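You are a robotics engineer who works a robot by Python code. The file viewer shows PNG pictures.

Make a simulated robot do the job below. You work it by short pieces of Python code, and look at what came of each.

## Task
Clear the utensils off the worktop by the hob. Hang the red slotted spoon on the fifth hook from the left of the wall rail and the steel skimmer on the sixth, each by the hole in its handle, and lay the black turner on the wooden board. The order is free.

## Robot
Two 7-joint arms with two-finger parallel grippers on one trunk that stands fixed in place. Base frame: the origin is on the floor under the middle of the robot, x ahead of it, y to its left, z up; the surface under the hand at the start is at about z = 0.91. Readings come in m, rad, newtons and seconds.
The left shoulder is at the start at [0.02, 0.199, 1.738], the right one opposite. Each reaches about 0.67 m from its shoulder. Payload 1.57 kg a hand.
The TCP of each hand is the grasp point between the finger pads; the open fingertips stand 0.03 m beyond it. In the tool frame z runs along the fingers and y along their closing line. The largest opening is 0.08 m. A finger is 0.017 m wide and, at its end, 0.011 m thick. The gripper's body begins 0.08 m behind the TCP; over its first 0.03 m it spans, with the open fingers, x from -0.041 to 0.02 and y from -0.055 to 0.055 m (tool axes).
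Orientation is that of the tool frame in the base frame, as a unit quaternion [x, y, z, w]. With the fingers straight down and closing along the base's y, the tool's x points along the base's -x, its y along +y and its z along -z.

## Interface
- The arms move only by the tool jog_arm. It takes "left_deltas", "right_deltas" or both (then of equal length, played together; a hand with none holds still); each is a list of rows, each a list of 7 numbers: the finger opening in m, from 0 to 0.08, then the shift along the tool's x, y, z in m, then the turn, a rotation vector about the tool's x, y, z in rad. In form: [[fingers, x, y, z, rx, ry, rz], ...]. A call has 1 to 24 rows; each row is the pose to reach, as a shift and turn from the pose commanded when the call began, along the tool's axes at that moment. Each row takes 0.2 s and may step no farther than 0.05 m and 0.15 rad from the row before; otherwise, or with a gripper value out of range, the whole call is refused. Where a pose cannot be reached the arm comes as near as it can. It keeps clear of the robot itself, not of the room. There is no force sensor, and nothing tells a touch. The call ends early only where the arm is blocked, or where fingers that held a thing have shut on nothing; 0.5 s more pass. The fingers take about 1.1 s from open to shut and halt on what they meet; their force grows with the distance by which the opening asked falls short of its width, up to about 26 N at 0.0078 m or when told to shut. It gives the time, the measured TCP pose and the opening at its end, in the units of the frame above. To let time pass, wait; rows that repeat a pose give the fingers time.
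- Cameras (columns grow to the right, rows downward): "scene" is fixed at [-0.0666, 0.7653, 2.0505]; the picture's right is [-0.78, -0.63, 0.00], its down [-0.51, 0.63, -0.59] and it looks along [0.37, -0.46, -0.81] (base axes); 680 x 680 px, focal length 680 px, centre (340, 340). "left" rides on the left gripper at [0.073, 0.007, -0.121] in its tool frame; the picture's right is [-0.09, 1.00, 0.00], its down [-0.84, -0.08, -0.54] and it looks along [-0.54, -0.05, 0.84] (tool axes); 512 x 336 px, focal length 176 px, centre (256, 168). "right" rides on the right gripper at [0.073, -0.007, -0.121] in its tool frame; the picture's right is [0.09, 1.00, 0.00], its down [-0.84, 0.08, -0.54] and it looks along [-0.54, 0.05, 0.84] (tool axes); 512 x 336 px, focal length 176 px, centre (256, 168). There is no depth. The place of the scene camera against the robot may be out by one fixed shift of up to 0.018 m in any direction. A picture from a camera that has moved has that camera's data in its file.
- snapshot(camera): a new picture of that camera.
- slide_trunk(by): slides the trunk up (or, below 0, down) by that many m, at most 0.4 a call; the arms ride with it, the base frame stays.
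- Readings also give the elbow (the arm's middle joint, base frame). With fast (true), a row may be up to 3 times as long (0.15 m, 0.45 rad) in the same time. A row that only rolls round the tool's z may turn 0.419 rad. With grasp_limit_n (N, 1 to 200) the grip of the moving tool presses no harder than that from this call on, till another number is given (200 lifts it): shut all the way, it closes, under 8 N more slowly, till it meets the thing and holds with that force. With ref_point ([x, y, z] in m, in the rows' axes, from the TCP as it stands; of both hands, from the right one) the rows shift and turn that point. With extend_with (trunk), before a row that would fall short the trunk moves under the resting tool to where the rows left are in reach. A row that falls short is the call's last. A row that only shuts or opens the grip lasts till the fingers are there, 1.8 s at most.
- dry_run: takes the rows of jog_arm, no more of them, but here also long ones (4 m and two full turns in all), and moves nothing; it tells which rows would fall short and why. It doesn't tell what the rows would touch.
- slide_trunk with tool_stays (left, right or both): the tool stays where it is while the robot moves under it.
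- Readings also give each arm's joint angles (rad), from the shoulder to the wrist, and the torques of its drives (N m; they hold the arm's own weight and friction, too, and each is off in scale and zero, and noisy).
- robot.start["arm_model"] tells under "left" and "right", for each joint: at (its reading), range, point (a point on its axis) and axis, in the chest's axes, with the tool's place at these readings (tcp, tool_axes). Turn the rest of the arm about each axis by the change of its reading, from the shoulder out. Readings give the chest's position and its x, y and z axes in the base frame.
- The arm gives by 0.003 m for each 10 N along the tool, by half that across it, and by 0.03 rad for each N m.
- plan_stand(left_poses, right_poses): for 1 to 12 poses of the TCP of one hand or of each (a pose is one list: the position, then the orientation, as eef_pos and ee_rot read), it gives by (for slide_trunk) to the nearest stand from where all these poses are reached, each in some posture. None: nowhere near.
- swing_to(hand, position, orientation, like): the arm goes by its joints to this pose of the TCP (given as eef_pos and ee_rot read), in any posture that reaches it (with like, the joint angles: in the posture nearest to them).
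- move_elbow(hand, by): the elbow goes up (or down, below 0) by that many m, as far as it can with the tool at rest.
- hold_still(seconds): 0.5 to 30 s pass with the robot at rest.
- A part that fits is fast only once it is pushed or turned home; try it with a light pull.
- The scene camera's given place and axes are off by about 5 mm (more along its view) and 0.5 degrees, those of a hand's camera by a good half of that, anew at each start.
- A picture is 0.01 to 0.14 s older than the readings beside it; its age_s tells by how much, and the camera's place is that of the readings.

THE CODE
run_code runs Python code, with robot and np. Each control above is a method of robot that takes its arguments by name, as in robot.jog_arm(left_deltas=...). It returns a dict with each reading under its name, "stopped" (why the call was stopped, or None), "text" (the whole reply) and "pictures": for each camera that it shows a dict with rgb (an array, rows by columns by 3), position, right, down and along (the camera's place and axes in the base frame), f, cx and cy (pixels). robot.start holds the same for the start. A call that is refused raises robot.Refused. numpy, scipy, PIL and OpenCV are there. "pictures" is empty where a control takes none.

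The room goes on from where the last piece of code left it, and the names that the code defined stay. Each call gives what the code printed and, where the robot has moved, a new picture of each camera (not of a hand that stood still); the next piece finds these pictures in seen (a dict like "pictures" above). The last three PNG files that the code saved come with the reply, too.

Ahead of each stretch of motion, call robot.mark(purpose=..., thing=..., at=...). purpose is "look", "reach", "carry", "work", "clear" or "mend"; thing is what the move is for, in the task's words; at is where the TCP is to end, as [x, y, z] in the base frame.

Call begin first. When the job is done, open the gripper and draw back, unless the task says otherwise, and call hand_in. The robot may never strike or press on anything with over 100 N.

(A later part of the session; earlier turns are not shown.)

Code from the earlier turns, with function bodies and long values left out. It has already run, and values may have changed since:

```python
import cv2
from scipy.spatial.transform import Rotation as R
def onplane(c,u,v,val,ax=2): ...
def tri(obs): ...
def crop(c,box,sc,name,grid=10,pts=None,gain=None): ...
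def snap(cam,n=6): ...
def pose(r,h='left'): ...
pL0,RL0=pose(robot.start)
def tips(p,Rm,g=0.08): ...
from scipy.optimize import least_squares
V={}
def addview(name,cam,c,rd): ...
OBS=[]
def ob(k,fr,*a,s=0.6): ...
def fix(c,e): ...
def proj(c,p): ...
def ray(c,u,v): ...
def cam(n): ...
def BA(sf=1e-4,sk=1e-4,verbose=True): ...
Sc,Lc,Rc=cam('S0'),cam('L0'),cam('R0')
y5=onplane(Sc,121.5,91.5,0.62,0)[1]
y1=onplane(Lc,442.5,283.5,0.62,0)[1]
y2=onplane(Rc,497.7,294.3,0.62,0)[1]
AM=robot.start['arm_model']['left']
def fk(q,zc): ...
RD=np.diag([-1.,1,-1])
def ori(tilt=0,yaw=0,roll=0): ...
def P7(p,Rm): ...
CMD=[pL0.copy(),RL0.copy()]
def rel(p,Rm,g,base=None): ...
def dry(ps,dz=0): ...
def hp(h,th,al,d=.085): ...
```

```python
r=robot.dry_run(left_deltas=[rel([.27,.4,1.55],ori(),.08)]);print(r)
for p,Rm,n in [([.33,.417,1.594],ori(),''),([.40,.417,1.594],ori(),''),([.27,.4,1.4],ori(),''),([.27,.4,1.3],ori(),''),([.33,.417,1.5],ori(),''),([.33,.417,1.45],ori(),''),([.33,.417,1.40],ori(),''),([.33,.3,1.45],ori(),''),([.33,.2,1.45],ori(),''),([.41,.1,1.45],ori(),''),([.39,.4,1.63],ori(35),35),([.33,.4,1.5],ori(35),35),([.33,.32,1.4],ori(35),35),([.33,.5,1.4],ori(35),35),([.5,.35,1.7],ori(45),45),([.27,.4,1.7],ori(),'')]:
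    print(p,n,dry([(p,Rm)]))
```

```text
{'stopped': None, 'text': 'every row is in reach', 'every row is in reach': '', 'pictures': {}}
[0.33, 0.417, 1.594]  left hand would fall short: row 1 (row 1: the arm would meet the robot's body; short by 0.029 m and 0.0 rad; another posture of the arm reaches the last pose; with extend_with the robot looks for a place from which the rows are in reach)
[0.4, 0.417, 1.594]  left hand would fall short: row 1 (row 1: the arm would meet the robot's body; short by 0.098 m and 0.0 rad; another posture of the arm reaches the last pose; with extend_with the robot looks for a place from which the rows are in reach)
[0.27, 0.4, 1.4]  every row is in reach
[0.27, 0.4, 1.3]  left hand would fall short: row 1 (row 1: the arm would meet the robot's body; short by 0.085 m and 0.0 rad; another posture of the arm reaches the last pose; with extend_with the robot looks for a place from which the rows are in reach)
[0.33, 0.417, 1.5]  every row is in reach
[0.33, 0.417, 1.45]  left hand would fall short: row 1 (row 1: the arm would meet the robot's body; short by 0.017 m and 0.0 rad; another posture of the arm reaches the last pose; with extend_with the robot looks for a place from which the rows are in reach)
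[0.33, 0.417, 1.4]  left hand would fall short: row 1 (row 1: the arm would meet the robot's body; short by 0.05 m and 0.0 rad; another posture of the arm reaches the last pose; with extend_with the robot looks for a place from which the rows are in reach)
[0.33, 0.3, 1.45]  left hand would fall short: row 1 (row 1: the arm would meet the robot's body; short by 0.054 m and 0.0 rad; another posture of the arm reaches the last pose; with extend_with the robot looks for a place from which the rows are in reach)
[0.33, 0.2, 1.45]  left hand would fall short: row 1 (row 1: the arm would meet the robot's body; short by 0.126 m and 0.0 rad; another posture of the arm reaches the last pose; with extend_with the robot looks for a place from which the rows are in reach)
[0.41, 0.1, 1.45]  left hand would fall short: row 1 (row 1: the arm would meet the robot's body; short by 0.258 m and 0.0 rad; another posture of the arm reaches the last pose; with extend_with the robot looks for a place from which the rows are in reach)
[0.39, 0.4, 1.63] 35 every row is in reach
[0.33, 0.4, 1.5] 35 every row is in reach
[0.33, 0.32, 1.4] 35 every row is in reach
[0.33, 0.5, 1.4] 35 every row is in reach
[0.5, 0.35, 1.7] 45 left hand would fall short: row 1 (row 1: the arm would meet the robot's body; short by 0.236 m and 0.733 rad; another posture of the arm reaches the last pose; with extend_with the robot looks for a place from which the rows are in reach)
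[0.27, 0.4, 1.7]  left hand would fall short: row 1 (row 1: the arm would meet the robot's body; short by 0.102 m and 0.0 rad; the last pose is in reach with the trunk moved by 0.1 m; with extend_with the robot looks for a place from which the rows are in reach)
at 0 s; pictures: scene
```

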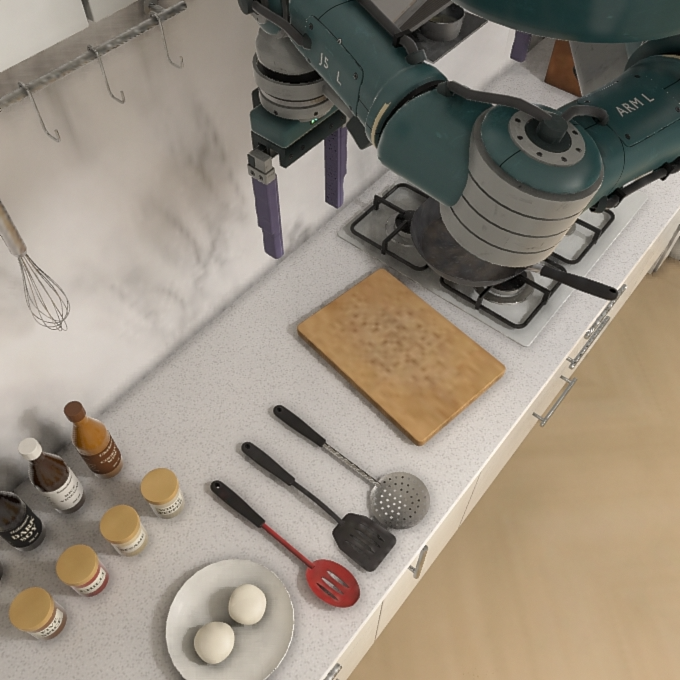

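```python
RNG=np.array(AM['range'])
def swivel(P):
    s,e,w=P[1],P[3],P[5];n=(w-s)/np.linalg.norm(w-s);d=np.array([0,0,-1.]);d-=n*(d@n);d/=np.linalg.norm(d);l=np.cross(n,d)
    return np.degrees(np.arctan2((e-s)@l,(e-s)@d))
def ik(p,Rm,zc,sw,q0):
    def f(q):
        t,M,P=fk(q,zc);return np.r_[(t-p)*10,R.from_matrix(M.T@Rm).as_rotvec(),np.radians(swivel(P)-sw)*.1]
    so=least_squares(f,np.clip(q0,RNG[:,0]+1e-3,RNG[:,1]-1e-3),bounds=(RNG[:,0],RNG[:,1]));return so.x,np.linalg.norm(so.fun[:6])
print(swivel(fk(AM['at'],0)[2]))
for sw in (45,70):
    q=np.array([.5,.8,-.5,1.2,1.2,-1.3,.3])
    seq=[([.31,.417,1.06],ori(),1.337),([.33,.417,.942],ori(),1.337),([.41,.10,1.0],ori(0,-9),1.337),([.41,.10,.962],ori(0,-9),1.337),([.33,.323,.94],ori(30),1.337),([.31,.507,.94],ori(30),1.337)]
    for y in (.25,.35):
        seq+=[(*hp(h,th,30),zc) for th,h,zc in ((10,[.55,y,1.553],1.55),(10,[.62,y,1.553],1.55),(30,[.62,y,1.53],1.55),(45,[.623,y,1.524],1.55),(45,[.623,y,1.524],1.4),(55,[.623,y,1.524],1.4),(65,[.628,y,1.521],1.4),(75,[.631,y,1.52],1.4),(86,[.634,y,1.52],1.4))]
    for p,Rm,zc in seq:
        q,e=ik(np.array(p),Rm,zc,sw,q);print(sw,np.round(p,3),np.round(q,2),round(e,4),np.round(fk(q,zc)[2][3],3))
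```

```text
86.6754252130729
45 [0.31  0.417 1.06 ] [ 0.37  0.87  0.05  1.53  0.85 -1.95 -0.07] 0.0 [0.1   0.383 1.204]
45 [0.33  0.417 0.942] [ 0.42  0.7  -0.12  1.08  0.69 -1.54 -0.23] 0.0 [0.119 0.351 1.179]
45 [0.41 0.1  1.  ] [ 0.92  0.16 -0.87  1.08  0.74 -1.67  0.48] 0.0 [0.221 0.217 1.206]
45 [0.41  0.1   0.962] [ 0.89  0.12 -0.9   0.93  0.71 -1.54  0.43] 0.0 [0.217 0.207 1.199]
45 [0.33  0.323 0.94 ] [-0.21  0.55  0.07  1.83  0.51 -1.1   0.08] 0.0 [0.003 0.326 1.133]
45 [0.31  0.507 0.94 ] [-0.03  0.72  0.45  1.11  1.   -1.06 -0.74] 0.0 [0.039 0.366 1.164]
45 [0.455 0.25  1.552] [ 1.41  0.7  -0.57  1.69  0.96 -1.93  0.55] 0.0 [0.213 0.342 1.541]
45 [0.525 0.25  1.552] [ 1.54  0.54 -0.69  1.22  0.84 -1.71  0.35] 0.0 [0.234 0.307 1.564]
45 [0.531 0.25  1.496] [ 1.01  0.68 -0.5   1.74  0.58 -1.37  0.5 ] 0.0 [0.196 0.34  1.467]
45 [0.546 0.25  1.469] [ 0.73  0.67 -0.44  1.8   0.28 -0.98  0.59] 0.0 [0.167 0.339 1.42 ]
45 [0.546 0.25  1.469] [ 1.28  0.68 -0.56  1.66  0.57 -1.28  0.51] 0.0 [0.213 0.338 1.365]
45 [0.556 0.25  1.456] [ 1.09  0.68 -0.51  1.73  0.38 -1.05  0.58] 0.0 [0.202 0.34  1.331]
45 [0.574 0.25  1.442] [ 0.97  0.65 -0.52  1.66  0.13 -0.76  0.71] 0.0 [0.196 0.333 1.306]
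45 [0.592 0.25  1.433] [ 0.91  0.59 -0.55  1.5  -0.28 -0.48  1.03] 0.0 [0.197 0.321 1.292]
45 [0.612 0.25  1.427] [ 0.96  0.49 -0.62  1.18 -1.35 -0.34  2.05] 0.0 [0.211 0.299 1.292]
45 [0.455 0.35  1.552] [-1.15  2.01  1.68  1.49  1.46 -1.42  0.37] 0.0024 [0.134 0.404 1.604]
45 [0.525 0.35  1.552] [-1.15  2.32  1.56  0.97  1.53 -1.29  0.15] 0.0035 [0.186 0.356 1.624]
45 [0.531 0.35  1.496] [-1.15  2.    1.21  1.55  1.2  -0.66  0.64] 0.0041 [0.134 0.407 1.591]
45 [0.546 0.35  1.469] [-1.15  2.01  0.9   1.61  0.17 -0.37  1.68] 0.0092 [0.136 0.407 1.584]
45 [0.546 0.35  1.469] [-1.15  2.03  1.5   1.46  1.14 -0.69  0.57] 0.004 [0.139 0.402 1.451]
45 [0.556 0.35  1.456] [-1.15  2.    1.31  1.53  0.68 -0.43  1.05] 0.0053 [0.134 0.406 1.443]
45 [0.574 0.35  1.442] [-1.15  2.07  1.07  1.47 -0.29 -0.38  2.07] 0.0092 [0.148 0.398 1.443]
45 [0.592 0.35  1.433] [-1.15  2.24  0.79  1.31 -0.79 -0.63  2.76] 0.0219 [0.176 0.375 1.449]
45 [0.612 0.35  1.427] [-1.15  2.49  0.45  1.15 -0.65 -0.9   3.  ] 0.1376 [0.21  0.334 1.459]
70 [0.31  0.417 1.06 ] [ 0.46  1.16 -0.35  1.53  1.19 -1.68  0.1 ] 0.0 [0.088 0.414 1.254]
70 [0.33  0.417 0.942] [ 0.53  0.91 -0.58  1.08  1.04 -1.36 -0.08] 0.0 [0.119 0.378 1.211]
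70 [0.41 0.1  1.  ] [ 1.12  0.26 -1.3   1.08  1.12 -1.49  0.62] 0.0 [0.237 0.236 1.239]
70 [0.41  0.1   0.962] [ 1.06  0.2  -1.32  0.93  1.09 -1.38  0.55] 0.0 [0.232 0.222 1.226]
70 [0.33  0.323 0.94 ] [-0.18  0.88 -0.23  1.83  0.57 -0.91  0.45] 0.0 [0.018 0.38  1.178]
70 [0.31  0.507 0.94 ] [-0.12  0.93  0.14  1.11  1.3  -0.85 -0.62] 0.0 [0.029 0.393 1.195]
70 [0.455 0.25  1.552] [ 1.75  0.91 -1.13  1.69  1.27 -1.63  0.7 ] 0.0 [0.181 0.373 1.591]
70 [0.525 0.25  1.552] [ 1.78  0.68 -1.19  1.22  1.2  -1.49  0.48] 0.0 [0.215 0.33  1.601]
70 [0.531 0.25  1.496] [ 1.33  0.92 -1.03  1.74  0.76 -1.16  0.79] 0.0 [0.182 0.375 1.524]
70 [0.546 0.25  1.469] [ 1.03  0.93 -0.95  1.8   0.29 -0.88  1.02] 0.0 [0.166 0.377 1.48 ]
70 [0.546 0.25  1.469] [ 1.6   0.89 -1.1   1.66  0.74 -1.08  0.8 ] 0.0 [0.188 0.37  1.417]
70 [0.556 0.25  1.456] [ 1.41  0.91 -1.05  1.73  0.44 -0.91  0.96] 0.0 [0.184 0.374 1.387]
70 [0.574 0.25  1.442] [ 1.26  0.87 -1.03  1.66  0.05 -0.72  1.2 ] 0.0 [0.187 0.368 1.361]
70 [0.592 0.25  1.433] [ 1.18  0.79 -1.06  1.5  -0.46 -0.59  1.6 ] 0.0 [0.195 0.353 1.342]
70 [0.612 0.25  1.427] [ 1.17  0.64 -1.11  1.18 -1.15 -0.58  2.23] 0.0 [0.214 0.324 1.33 ]
70 [0.455 0.35  1.552] [ 1.87  1.12 -1.29  1.5   1.41 -1.48  0.36] 0.0 [0.139 0.403 1.594]
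70 [0.525 0.35  1.552] [ 1.86  0.81 -1.3   0.97  1.36 -1.38  0.14] 0.0 [0.193 0.355 1.609]
70 [0.531 0.35  1.496] [ 1.29  1.11 -0.96  1.55  1.02 -0.95  0.44] 0.0 [0.145 0.403 1.529]
70 [0.546 0.35  1.469] [ 0.89  1.09 -0.74  1.61  0.62 -0.59  0.67] 0.0 [0.13  0.403 1.485]
70 [0.546 0.35  1.469] [ 1.66  1.09 -1.17  1.47  1.05 -0.83  0.47] 0.0 [0.151 0.4   1.422]
70 [0.556 0.35  1.456] [ 1.4   1.11 -1.03  1.53  0.76 -0.61  0.65] 0.0 [0.147 0.403 1.392]
70 [0.574 0.35  1.442] [ 1.22  1.05 -0.95  1.46  0.3  -0.38  1.  ] 0.0 [0.155 0.395 1.367]
70 [0.592 0.35  1.433] [ 1.15  0.94 -0.96  1.29 -0.69 -0.26  1.89] 0.0 [0.17  0.38  1.349]
70 [0.612 0.35  1.427] [ 1.18  0.75 -1.04  0.92 -1.76 -0.44  2.93] 0.0 [0.201 0.346 1.34 ]
at 0 s; pictures: none, as the robot has not moved
```

```python
q1,e=ik(np.array([.33,.417,1.02]),ori(),1.337,62,np.array([.5,.8,-.5,1.2,1.2,-1.3,.3]));print(q1,e)
for t in np.linspace(0,1,7):
    p,M,P=fk(np.array(AM['at'])*(1-t)+q1*t,1.337);print(p,M[:,2],P[5])
```

```text
[ 0.501   0.9814 -0.3501  1.3354  1.0206 -1.6526 -0.0087] 4.685593304836712e-15
[0.2705 0.4004 1.1942] [ 0.      0.0001 -1.    ] [0.2705 0.4004 1.4042]
[0.2703 0.4309 1.17  ] [ 0.0335 -0.0122 -0.9994] [0.2632 0.4335 1.3799]
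[0.2711 0.4499 1.139 ] [ 0.0471 -0.0264 -0.9985] [0.2612 0.4554 1.3487]
[0.2762 0.4565 1.1044] [ 0.0446 -0.0394 -0.9982] [0.2668 0.4648 1.314 ]
[0.2874 0.4516 1.0704] [ 0.0312 -0.045  -0.9985] [0.2809 0.461  1.28  ]
[0.3054 0.4374 1.0411] [ 0.0134 -0.0346 -0.9993] [0.3026 0.4446 1.2509]
[0.33  0.417 1.02 ] [ 0.  0. -1.] [0.33  0.417 1.23 ]
at 0 s; pictures: none, as the robot has not moved
```

```python
def show(r):
    global RD_
    RD_=r
    p,M=pose(r)
    print('stop:',r['stopped'],'t',r['clock'],'p',p,'tilt %.1f'%np.degrees(np.arctan2(M[0,2],-M[2,2])),'gap',r['left_finger_gap'],'q',r['left_joint angles'],'tau',r['left_joint torques'],'chest',r['chest position'][2],'elb',r['left_elbow'])
def look(tag,cams=('scene','left'),n=6):
    for c in cams: addview(c[0].upper()+str(tag),c,snap(c,n if c!='scene' else 3),RD_)
robot.mark(purpose='reach',thing='black turner',at=[.33,.417,.942])
show(robot.slide_trunk(by=-0.4))
look(1,('scene','left','right'))
if RD_['stopped'] is None:
    show(robot.swing_to(hand='left',position=[.33,.417,1.02],orientation=P7([0,0,0],ori())[3:],like=[float(x) for x in q1]))
    CMD=[np.array([.33,.417,1.02]),ori()]
    look(2)
    crop(V['L1']['c'],(0,0,512,336),3,'c1.png',grid=20);crop(V['L2']['c'],(0,0,512,336),3,'c2.png',grid=20);crop(V['S1']['c'],(0,0,680,680),2,'c3.png',grid=20)
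```

```text
stop: None t 5.6 p [0.2717 0.4007 1.1961] tilt -0.1 gap 0.0798 q [-0.389, 1.67, 0.586, 1.792, 1.705, -1.74, 0.281] tau [3.51, 6.77, 4.35, -0.49, -0.05, 0.1, -0.05] chest 1.3376 elb [0.0557, 0.4367, 1.3659]
stop: None t 7.7 p [0.3304 0.4179 1.0207] tilt 0.2 gap 0.0798 q [0.49, 0.976, -0.332, 1.34, 1.009, -1.656, -0.01] tau [5.36, 6.11, 3.77, 1.75, 0.0, 0.1, -0.04] chest 1.3362 elb [0.1101, 0.3955, 1.2236]
at 8 s; pictures: scene, right, left, c1.png, c2.png, c3.png
```

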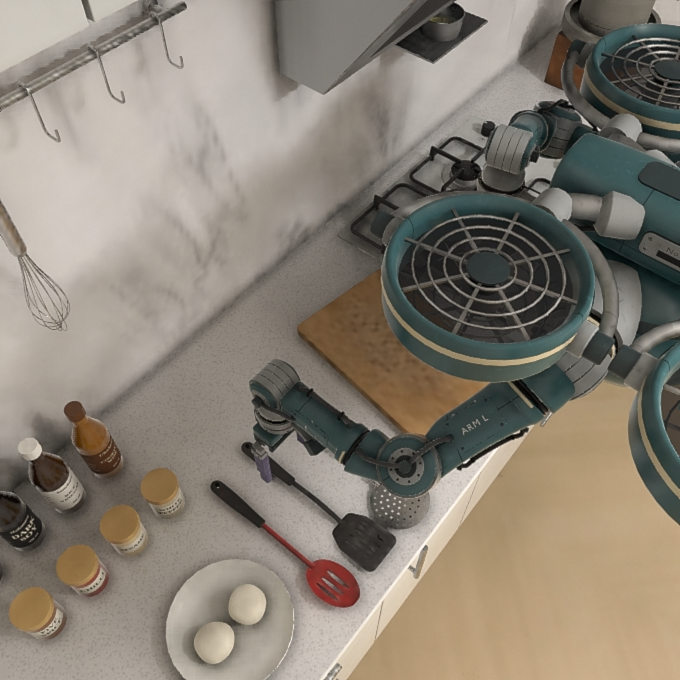

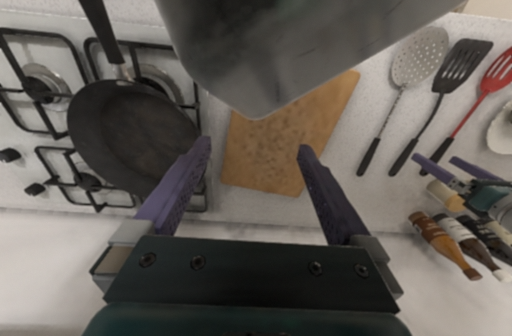

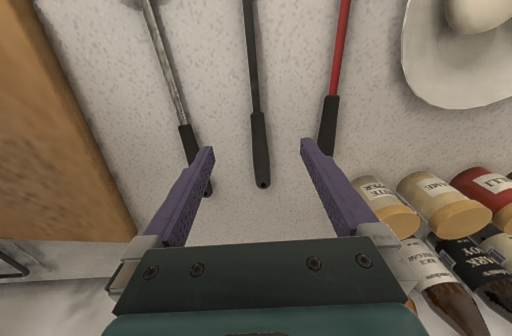

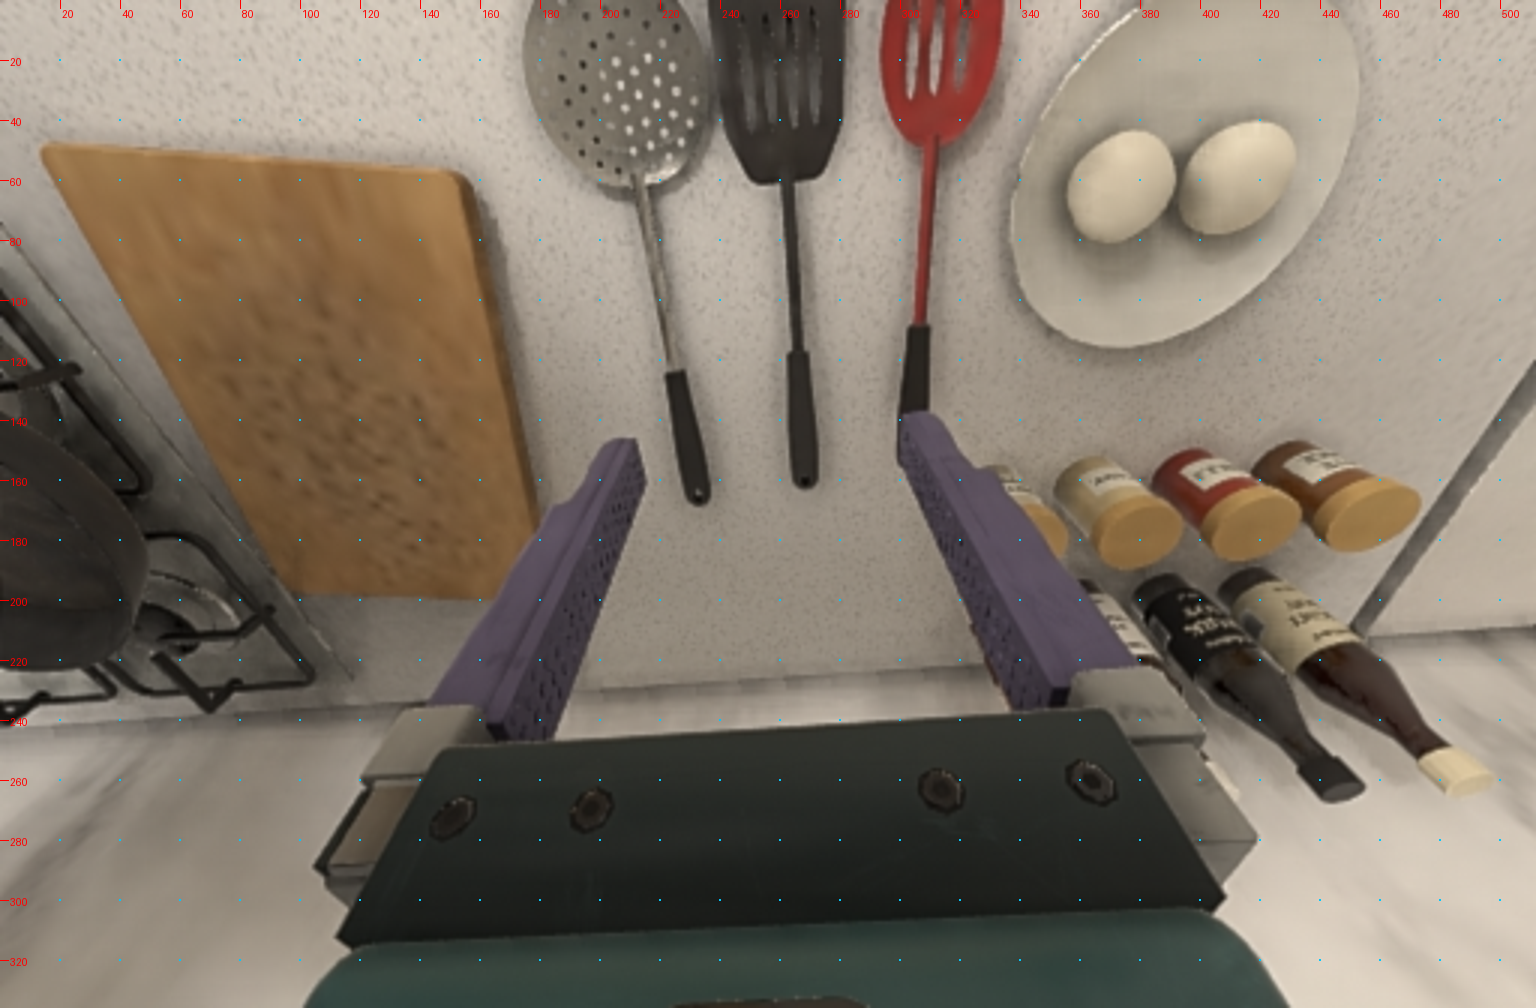

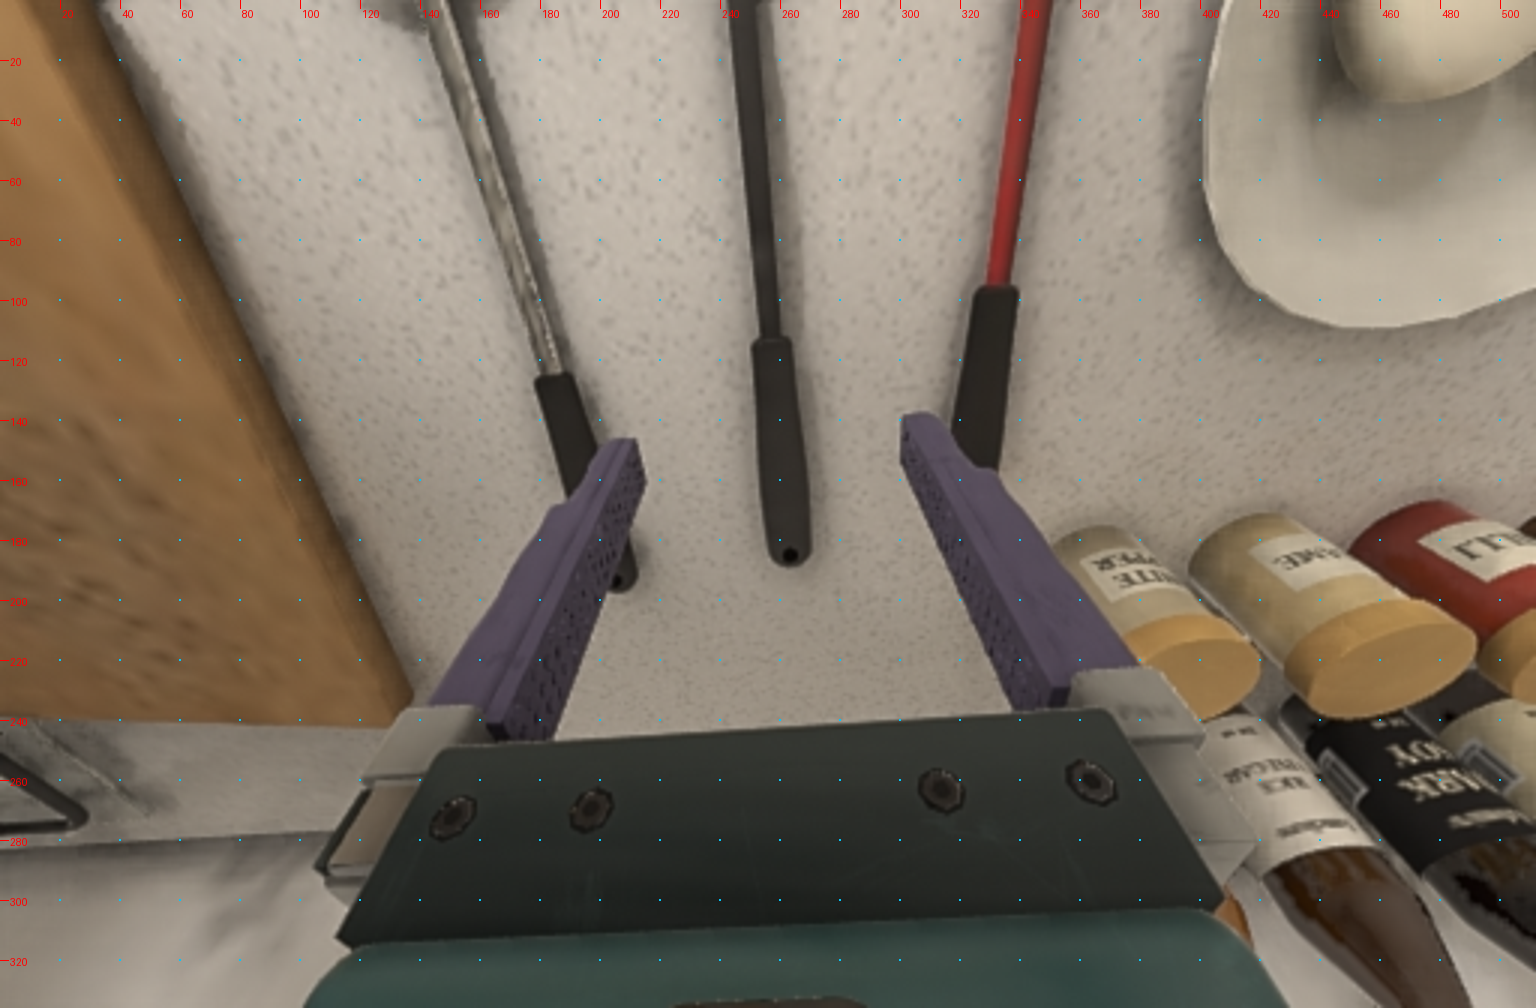

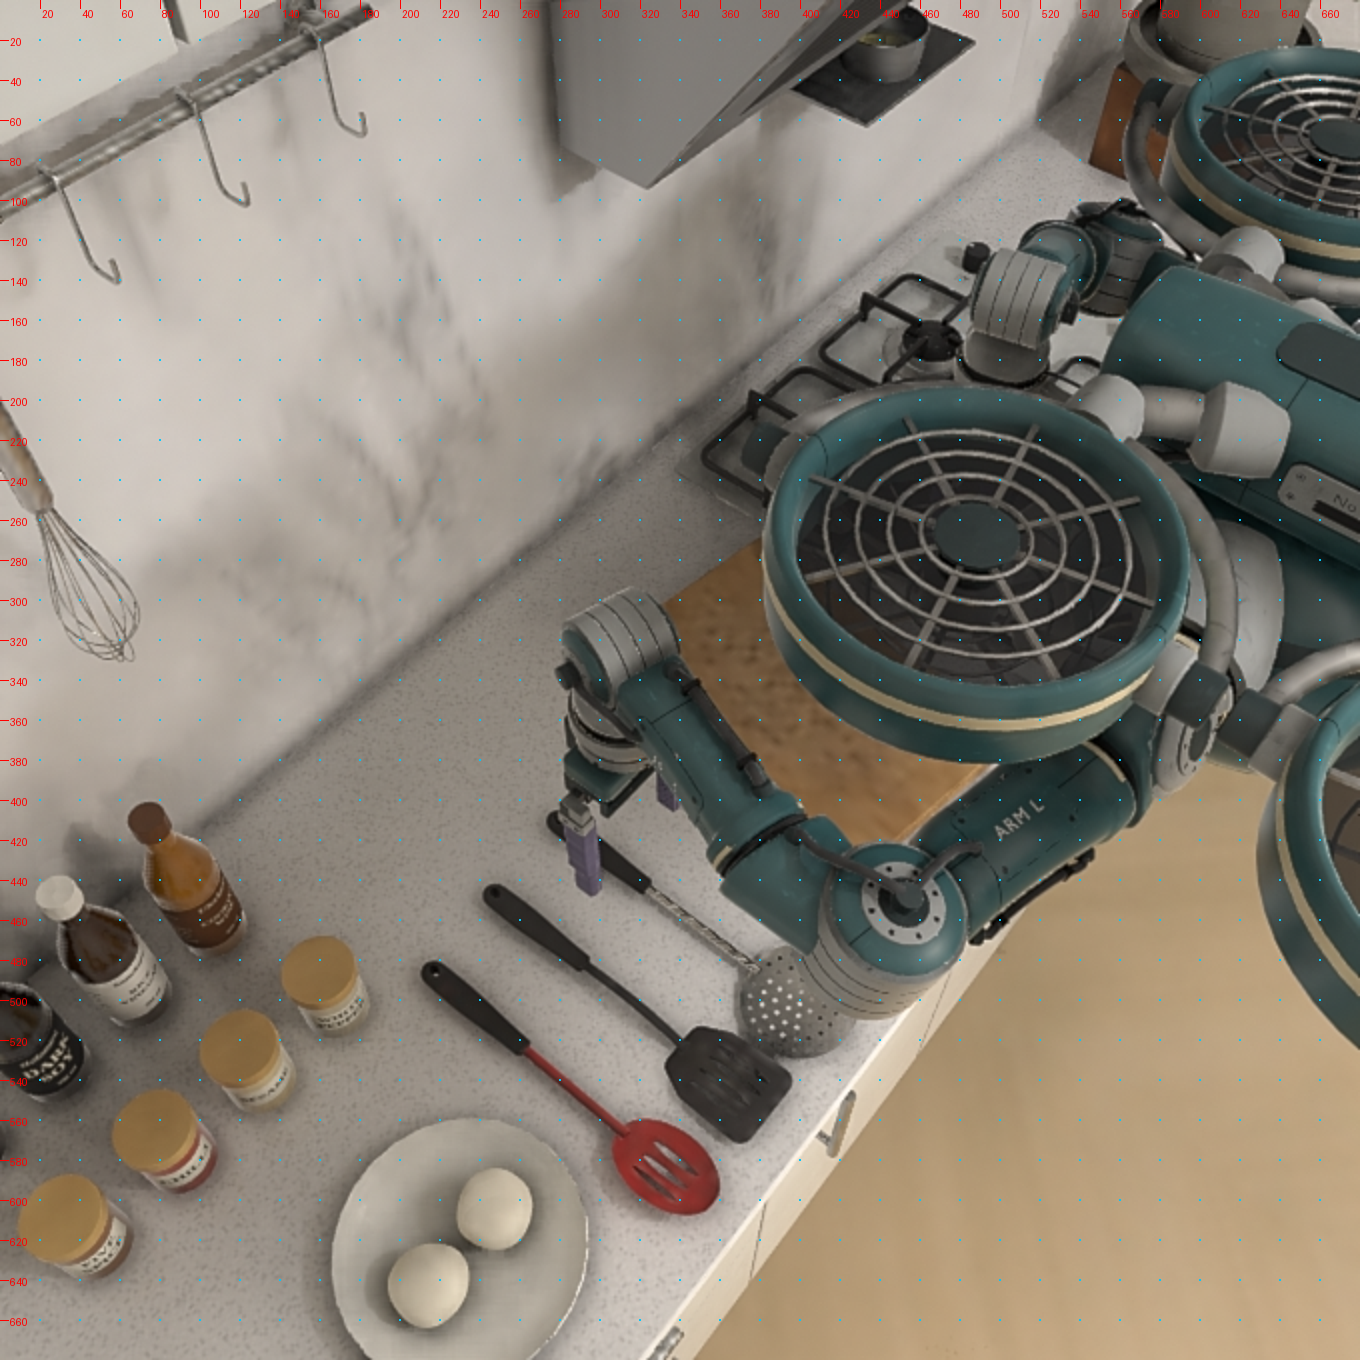

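```python
look(2,('right',))
def ortho(c,xr,yr,z,res=.0005):
    xs=np.arange(xr[1],xr[0],-res);ys=np.arange(yr[1],yr[0],-res);X,Y=np.meshgrid(xs,ys,indexing='ij')
    uv=proj(c,np.stack([X,Y,X*0+z],-1))-.5
    return cv2.remap(c['f32'].astype(np.float32),uv[...,0].astype(np.float32),uv[...,1].astype(np.float32),cv2.INTER_CUBIC)
def hpf(a): 
    g=a.mean(2);return cv2.GaussianBlur(g,(0,0),2)-cv2.GaussianBlur(g,(0,0),8)
W=[]
for i,(x,y) in enumerate([(.25,.37),(.29,.37),(.25,.465),(.29,.465),(.25,.27),(.30,.26),(.36,.26),(.42,.25),(.47,.41),(.53,.40),(.36,.58),(.36,.65),(.38,.72),(.39,.46),(.40,.375)]):
    h=.018;z=.91
    T=hpf(ortho(cam('L2'),(x-h-.01,x+h+.01),(y-h-.01,y+h+.01),z))[20:-20,20:-20]
    o=[('L2',*proj(cam('L2'),[x,y,z]))];sc=[]
    for n in ('L1','S0','S1'):
        I=hpf(ortho(cam(n),(x-h-.01,x+h+.01),(y-h-.01,y+h+.01),z));m=cv2.matchTemplate(I,T,cv2.TM_CCOEFF_NORMED)
        a,b=np.unravel_index(m.argmax(),m.shape);sc.append((n,round(float(m.max()),2),a-20,b-20))
        if m.max()>.55 and 0<a<40 and 0<b<40 and not(n=='S1' and o[-1][0]=='S0'):
            da=(m[a-1,b]-m[a+1,b])/(2*(m[a-1,b]-2*m[a,b]+m[a+1,b]));db=(m[a,b-1]-m[a,b+1])/(2*(m[a,b-1]-2*m[a,b]+m[a,b+1]))
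            o.append((n,*proj(cam(n),[x-(a+da-20)*.0005,y-(b+db-20)*.0005,z])))
    print((x,y),[(a,b,int(c),int(d)) for a,b,c,d in sc])
    if len(o)>1: W.append(o)
crop(V['L2']['c'],(170,85,350,205),8,'c1.png',gain=.6);crop(V['L1']['c'],(200,100,320,180),12,'c2.png',gain=.6);crop(V['R1']['c'],(340,20,512,190),8,'c3.png',gain=.7)
```

```text
(0.25, 0.37) [('L1', 0.96, -1, 1), ('S0', 0.97, -3, 3), ('S1', 0.97, -3, 3)]
(0.29, 0.37) [('L1', 0.95, -1, 1), ('S0', 0.97, -2, 3), ('S1', 0.97, -2, 3)]
(0.25, 0.465) [('L1', 0.97, -1, 1), ('S0', 0.98, -2, 3), ('S1', 0.98, -2, 3)]
(0.29, 0.465) [('L1', 0.94, -1, 2), ('S0', 0.97, -2, 3), ('S1', 0.96, -2, 3)]
(0.25, 0.27) [('L1', 0.97, 0, 0), ('S0', 0.98, -3, 2), ('S1', 0.17, 20, -5)]
(0.3, 0.26) [('L1', 0.94, 0, 0), ('S0', 0.96, -3, 2), ('S1', 0.13, -4, 16)]
(0.36, 0.26) [('L1', 0.46, 0, 0), ('S0', 0.97, -2, 1), ('S1', 0.4, -2, 0)]
(0.42, 0.25) [('L1', 0.38, -12, 0), ('S0', 0.39, -3, -2), ('S1', 0.09, 17, -2)]
(0.47, 0.41) [('L1', 0.79, 1, 2), ('S0', 0.86, -1, 2), ('S1', 0.9, -1, 2)]
(0.53, 0.4) [('L1', 0.85, 1, 3), ('S0', 0.93, 0, 1), ('S1', 0.92, 0, 1)]
(0.36, 0.58) [('L1', 0.92, -1, 2), ('S0', 0.98, -1, 3), ('S1', 0.98, -1, 3)]
(0.36, 0.65) [('L1', 0.87, -2, 2), ('S0', 0.63, -1, 3), ('S1', 0.85, -1, 3)]
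(0.38, 0.72) [('L1', 0.91, -2, 2), ('S0', 0.98, 0, 3), ('S1', 0.97, 0, 3)]
(0.39, 0.46) [('L1', 0.26, -7, -12), ('S0', 0.3, -1, 2), ('S1', 0.31, -1, 2)]
(0.4, 0.375) [('L1', 0.89, 0, 1), ('S0', 0.95, -1, 2), ('S1', 0.64, -2, 2)]
at 8 s; pictures: c1.png, c2.png, c3.png
```

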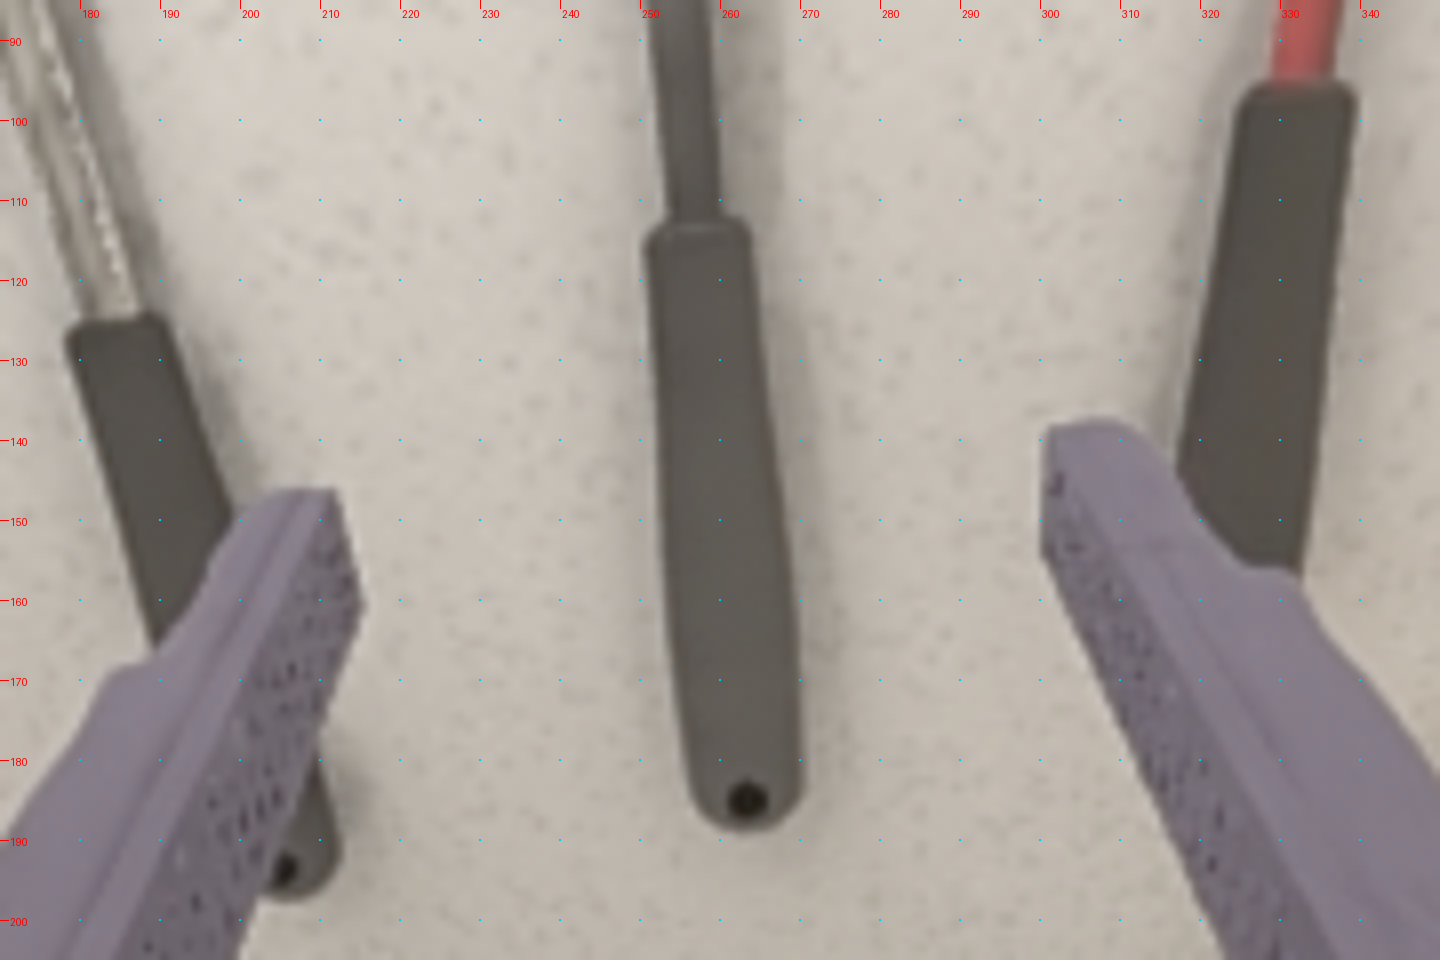

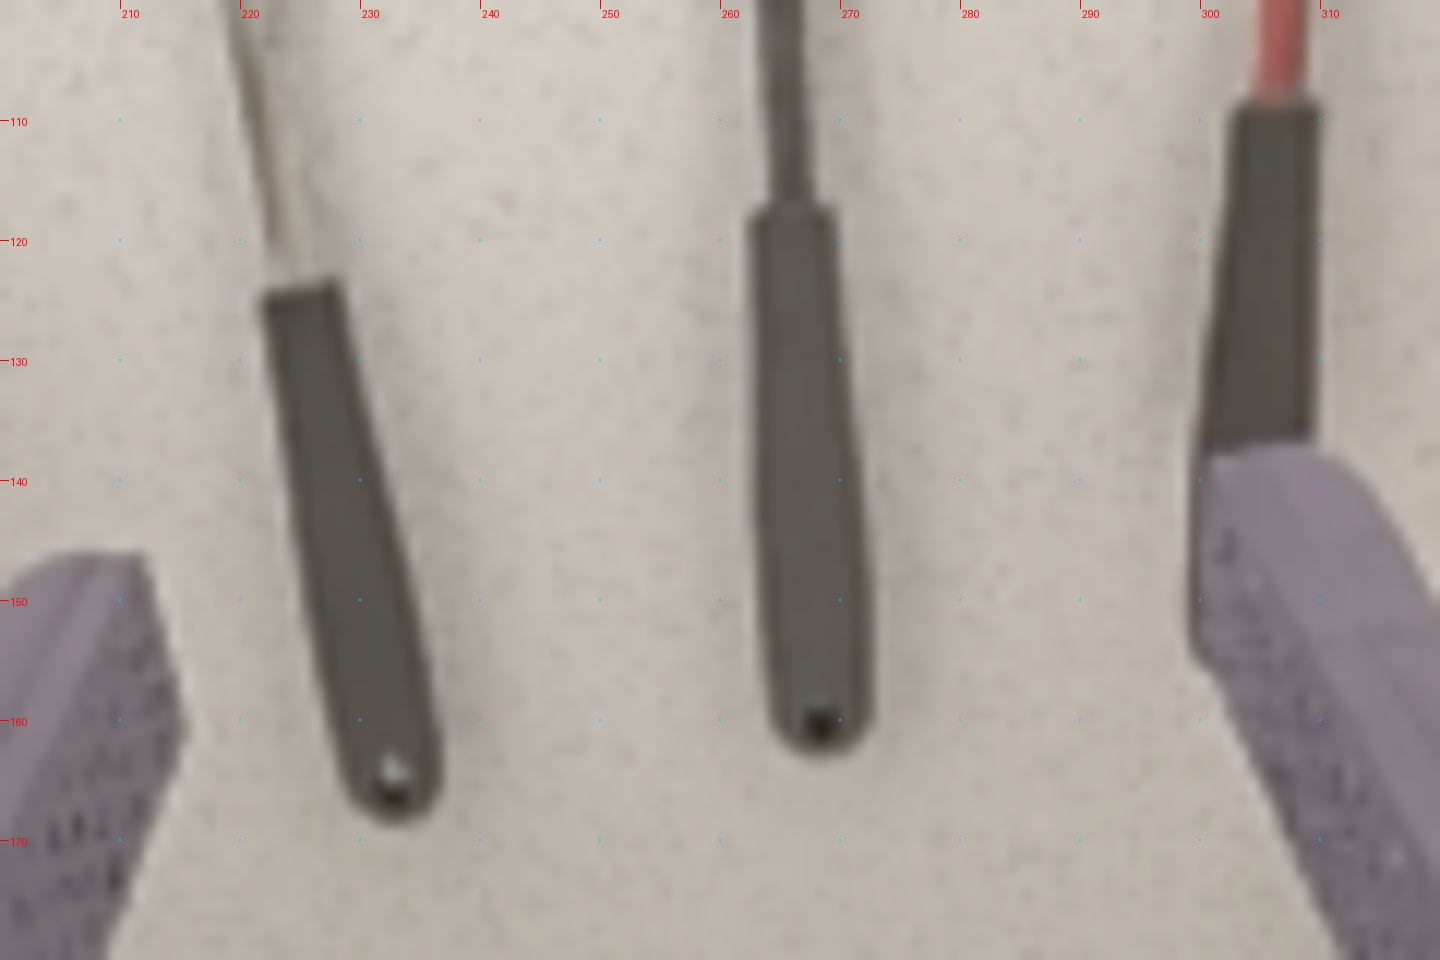

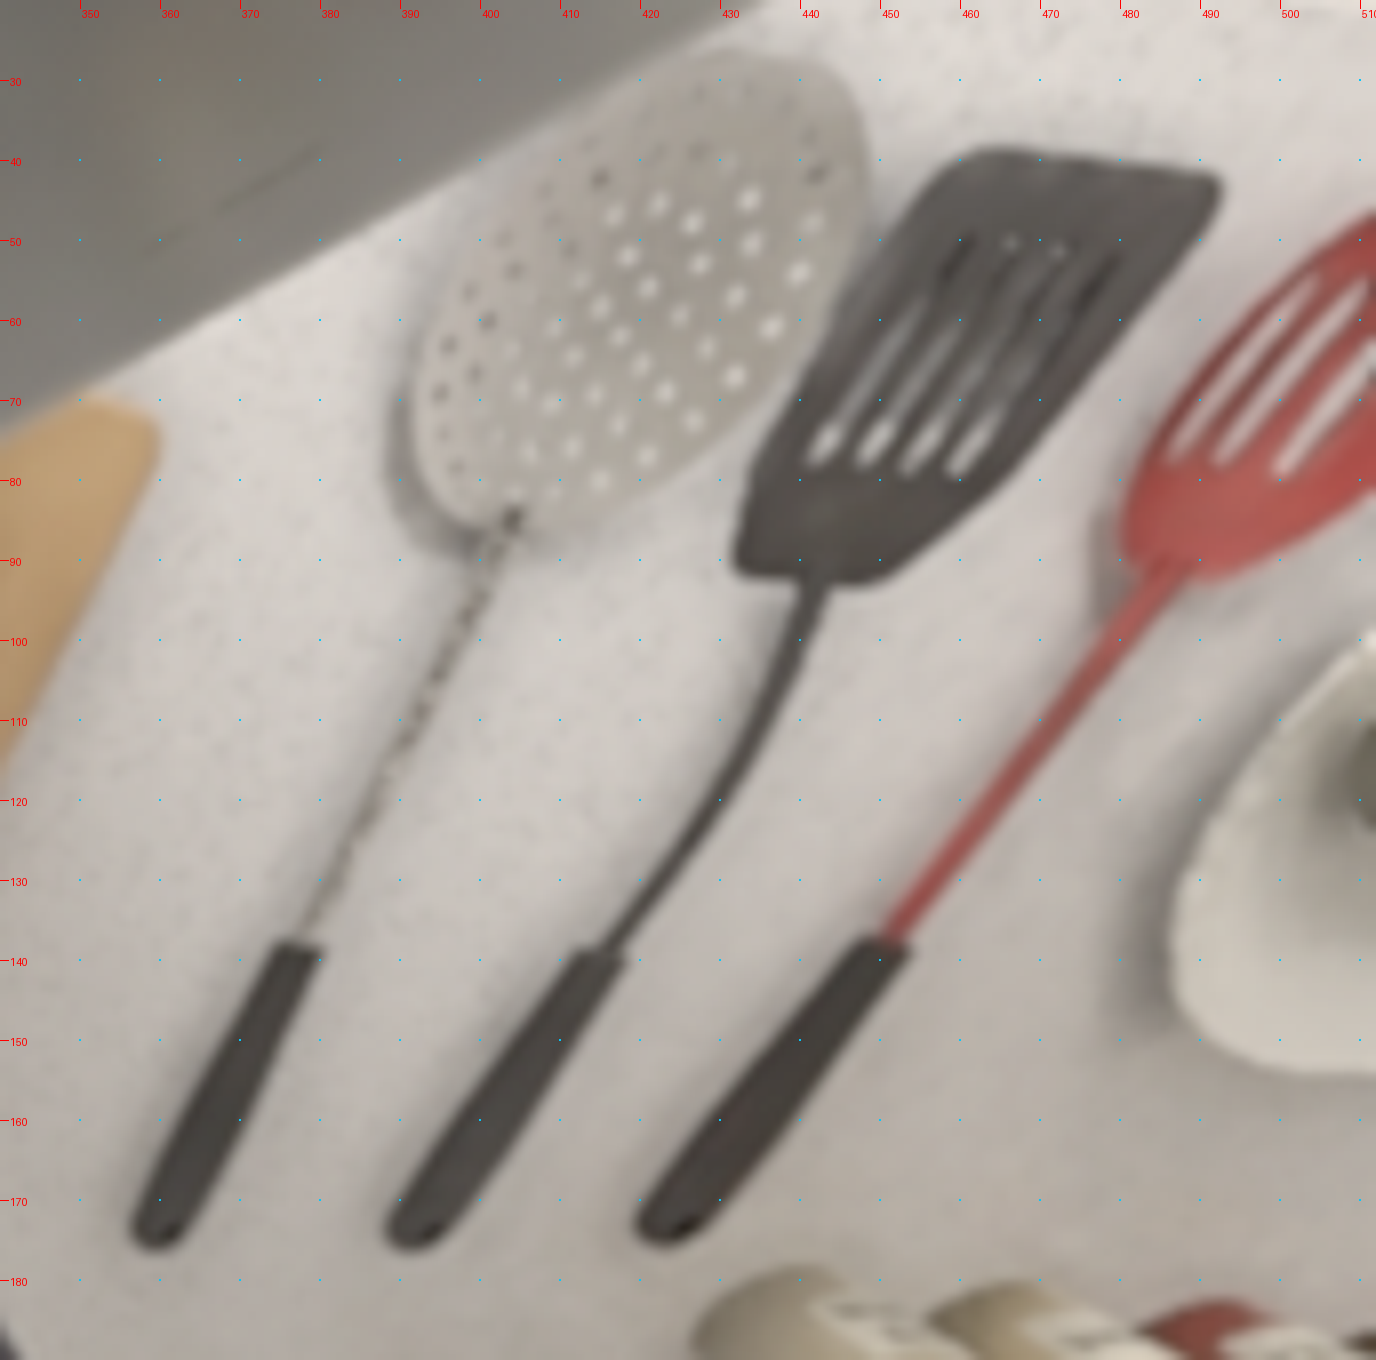

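```python
for i,o in enumerate(W):
    for n,u,v in o: OBS.append(('w%02d'%i,'W',n,u,v,0.4))
# far views give the middle of the bore, not its top: drop them
OBS=[o for o in OBS if not(o[0].endswith('_hole') and o[2]=='R0')]
ob('tu_hole','W','L2',263.3,185.0,'L1',268.4,160.3,s=.4);ob('sk_hole','W','L2',204.8,193.6,'L1',232.9,165.6,s=.5)
ob('tu_neck','W','L2',256.7,112.8,'L1',266,117.3,'R1',415.5,139);ob('sk_neck','W','L2',184,125.2,'L1',224.8,123.6,'R1',377.8,138);ob('sp_neck','W','L2',332.6,95.4,'L1',306.5,108.3,'R1',451,137.8)
ob('tu_hole','W','R1',393.6,173.5,s=.8);ob('sk_hole','W','R1',361,173.6,s=.8);ob('sp_hole','W','R1',425.8,172.9,s=.8)
ob('hoodc','W','L0',130.5,226.3,'R0',242,215.3,'S1',324,94.5,s=1)
BA(verbose=['w0','w1','tu','sk','sp','hoo','tA'])
c=cam('L2')
for v,(a,b) in {116:(250.4,263.7),130:(251.3,265.3),145:(252.2,267.7),160:(253,269.7),170:(254,270.2),182:(255.8,270.5)}.items():
    A,B=onplane(c,a,v,.918),onplane(c,b,v,.918);print((A+B)/2,B[1]-A[1])
print(dry([([.333,.418,.942],ori()),([.333,.418,1.0],ori()),([.40,.09,1.0],ori(0,-9)),([.408,.08,.962],ori(0,-9)),([.40,.09,1.02],ori(0,-9)),([.31,.323,1.0],ori(30)),([.33,.323,.94],ori(30))]))
for y in (.25,.35):
  for al in (20,30,40):
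    print(y,al,[ (th,robot.plan_stand(left_poses=[P7(*hp(h,th,al))])['text']) for th,h in ((12,[.62,y,1.553]),(45,[.623,y,1.524]),(70,[.63,y,1.52]),(86,[.634,y,1.52]))])
```

```text
scene [ 0.0054 -0.0065  0.0063 -0.0045 -0.0004 -0.0104 -0.      0.    ] +- [0.0014 0.0018 0.0026 0.0017 0.0017 0.0022 0.0001 0.0001]
left [-0.0014 -0.0024  0.0021  0.0041  0.007  -0.0016 -0.     -0.    ] +- [0.0002 0.0006 0.001  0.001  0.0014 0.0022 0.0001 0.0001]
right [ 0.0004 -0.0022  0.0028 -0.0051  0.0006 -0.0005 -0.     -0.    ] +- [0.0002 0.0006 0.001  0.0017 0.0014 0.002  0.0001 0.0001]
hoodc [ 0.5973 -0.0083  1.3581] sd [3.8 3.3 3.7] L0(-0.1,-0.1) R0(0.0,-0.1) S1(-0.1,-0.1)
hook4tip [0.6184 0.4504 1.5411] sd [1.9 1.2 1.6] S0(0.0,0.1) R0(-0.1,0.2)
hook4top [0.6527 0.4507 1.5846] sd [3.3 2.  2.3] S0(-0.2,-0.9) R0(0.5,-2.1)
sk_hole [0.4318 0.3256 0.9246] sd [1.5 0.9 2.2] S0(-0.1,0.0) L0(-0.1,0.6) L2(-0.0,-0.3) L1(-0.1,0.2) R1(0.5,0.3)
sk_neck [0.3217 0.3244 0.9194] sd [0.8 0.7 1.9] S0(0.1,0.5) L0(-0.2,0.1) R0(-0.1,-0.0) L2(-0.1,0.2) L1(0.1,0.5) R1(0.1,-0.3)
sp_bowl [0.191  0.5084 0.9228] sd [1.1 1.1 3.3] S0(-0.2,-0.1) L0(-0.1,-0.2) R0(-0.1,-0.3)
sp_hole [0.4116 0.5083 0.9249] sd [1.4 1.1 2.4] S0(0.1,0.1) L0(-0.1,0.4) R1(0.1,0.0)
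sp_neck [0.302  0.5085 0.9218] sd [0.8 0.8 1.9] S0(-0.1,0.2) L0(-0.1,-0.2) R0(-0.3,-0.1) L2(-0.2,0.5) L1(0.0,-0.1) R1(0.5,-0.7)
sp_slot [0.1449 0.51   0.9185] sd [1.1 1.1 3.3] S0(0.1,0.0) L0(0.0,0.0) R0(0.0,0.2)
tA [-0.0082 -0.0401  0.028 ] sd [0.4 0.3 0.9] L0(0.5,0.0) S0(-0.2,-0.4)
tu_blade [0.2041 0.4187 0.9183] sd [1.2 1.2 3.5] S0(-0.1,-0.0) L0(-0.1,-0.4) R0(-0.1,0.2)
tu_hole [0.4239 0.4194 0.9242] sd [1.4 0.6 2.1] S0(-0.0,0.1) L0(0.0,0.7) L2(-0.2,-0.1) L1(0.1,-0.1) R1(0.3,0.5)
tu_neck [0.3135 0.4188 0.9232] sd [0.8 0.6 2. ] S0(-0.0,0.3) L0(-0.2,-0.0) R0(-0.2,0.1) L2(0.0,0.4) L1(-0.2,0.1) R1(0.3,-0.5)
w00 [0.2501 0.3703 0.9111] sd [0.6 0.7 2.7] L2(0.0,-0.0) L1(-0.0,0.0) S0(-0.0,0.0)
w01 [0.2899 0.3705 0.9112] sd [1.  1.  3.9] L2(-0.0,0.0) L1(0.0,0.0) S0(0.0,0.0)
w02 [0.2497 0.4649 0.911 ] sd [0.6 0.5 2. ] L2(-0.0,0.0) L1(0.0,-0.1) S0(-0.0,-0.0)
w03 [0.2896 0.465  0.911 ] sd [0.7 0.5 2.2] L2(-0.0,0.0) L1(0.0,-0.1) S0(-0.0,-0.0)
w04 [0.2506 0.2709 0.9111] sd [0.7 1.2 2.1] L2(0.0,-0.0) L1(-0.0,0.1) S0(0.0,0.1)
w05 [0.3003 0.2611 0.9109] sd [0.9 1.5 2.7] L2(-0.0,-0.0) L1(0.0,0.1) S0(0.0,0.0)
w06 [0.3599 0.2617 0.9113] sd [1.9 2.6 4.3] L2(0.0,0.0) S0(0.0,0.0)
w07 [0.4692 0.411  0.9104] sd [1.7 0.7 2.4] L2(-0.0,-0.1) L1(0.1,0.1) S0(0.0,-0.0)
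w08 [0.5289 0.4013 0.9104] sd [1.8 0.8 2.2] L2(-0.1,-0.1) L1(0.2,0.1) S0(0.0,-0.1)
w09 [0.359  0.5801 0.9108] sd [0.8 0.8 1.6] L2(-0.1,0.0) L1(0.1,-0.1) S0(-0.0,-0.1)
w10 [0.3588 0.6501 0.9109] sd [0.9 0.9 1.4] L2(-0.1,0.1) L1(0.2,-0.2) S0(0.0,-0.0)
w11 [0.3784 0.7202 0.9108] sd [1.  0.9 1.4] L2(-0.1,0.0) L1(0.2,-0.3) S0(-0.1,-0.1)
w12 [0.3997 0.3758 0.9104] sd [2.  0.9 3.6] L2(-0.0,-0.0) L1(0.0,0.0) S0(0.0,-0.0)
cost 27.765149791583724 172
[0.3185 0.4189 0.918 ] 0.016649055576234473
[0.337  0.4189 0.918 ] 0.018313893356088795
[0.3587 0.4195 0.918 ] 0.0213037683367005
[0.3827 0.4197 0.918 ] 0.02417793623750908
[0.4002 0.4196 0.918 ] 0.02431873343760832
[0.423  0.4197 0.918 ] 0.02308883492187347
every row is in reach
0.25 20 [(12, 'by: 0.4'), (45, 'by: 0.1'), (70, 'by: 0.0'), (86, 'by: 0.0')]
0.25 30 [(12, 'by: 0.3'), (45, 'by: 0.1'), (70, 'by: 0.0'), (86, 'by: 0.0')]
0.25 40 [(12, 'by: 0.2'), (45, 'by: 0.0'), (70, 'by: 0.0'), (86, 'by: 0.0')]
0.35 20 [(12, 'by: 0.4'), (45, 'by: 0.2'), (70, 'by: 0.1'), (86, 'by: 0.0')]
0.35 30 [(12, 'by: 0.4'), (45, 'by: 0.1'), (70, 'by: 0.0'), (86, 'by: 0.0')]
0.35 40 [(12, 'by: 0.3'), (45, 'by: 0.1'), (70, 'by: 0.0'), (86, 'by: None')]
at 8 s; pictures: scene
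```

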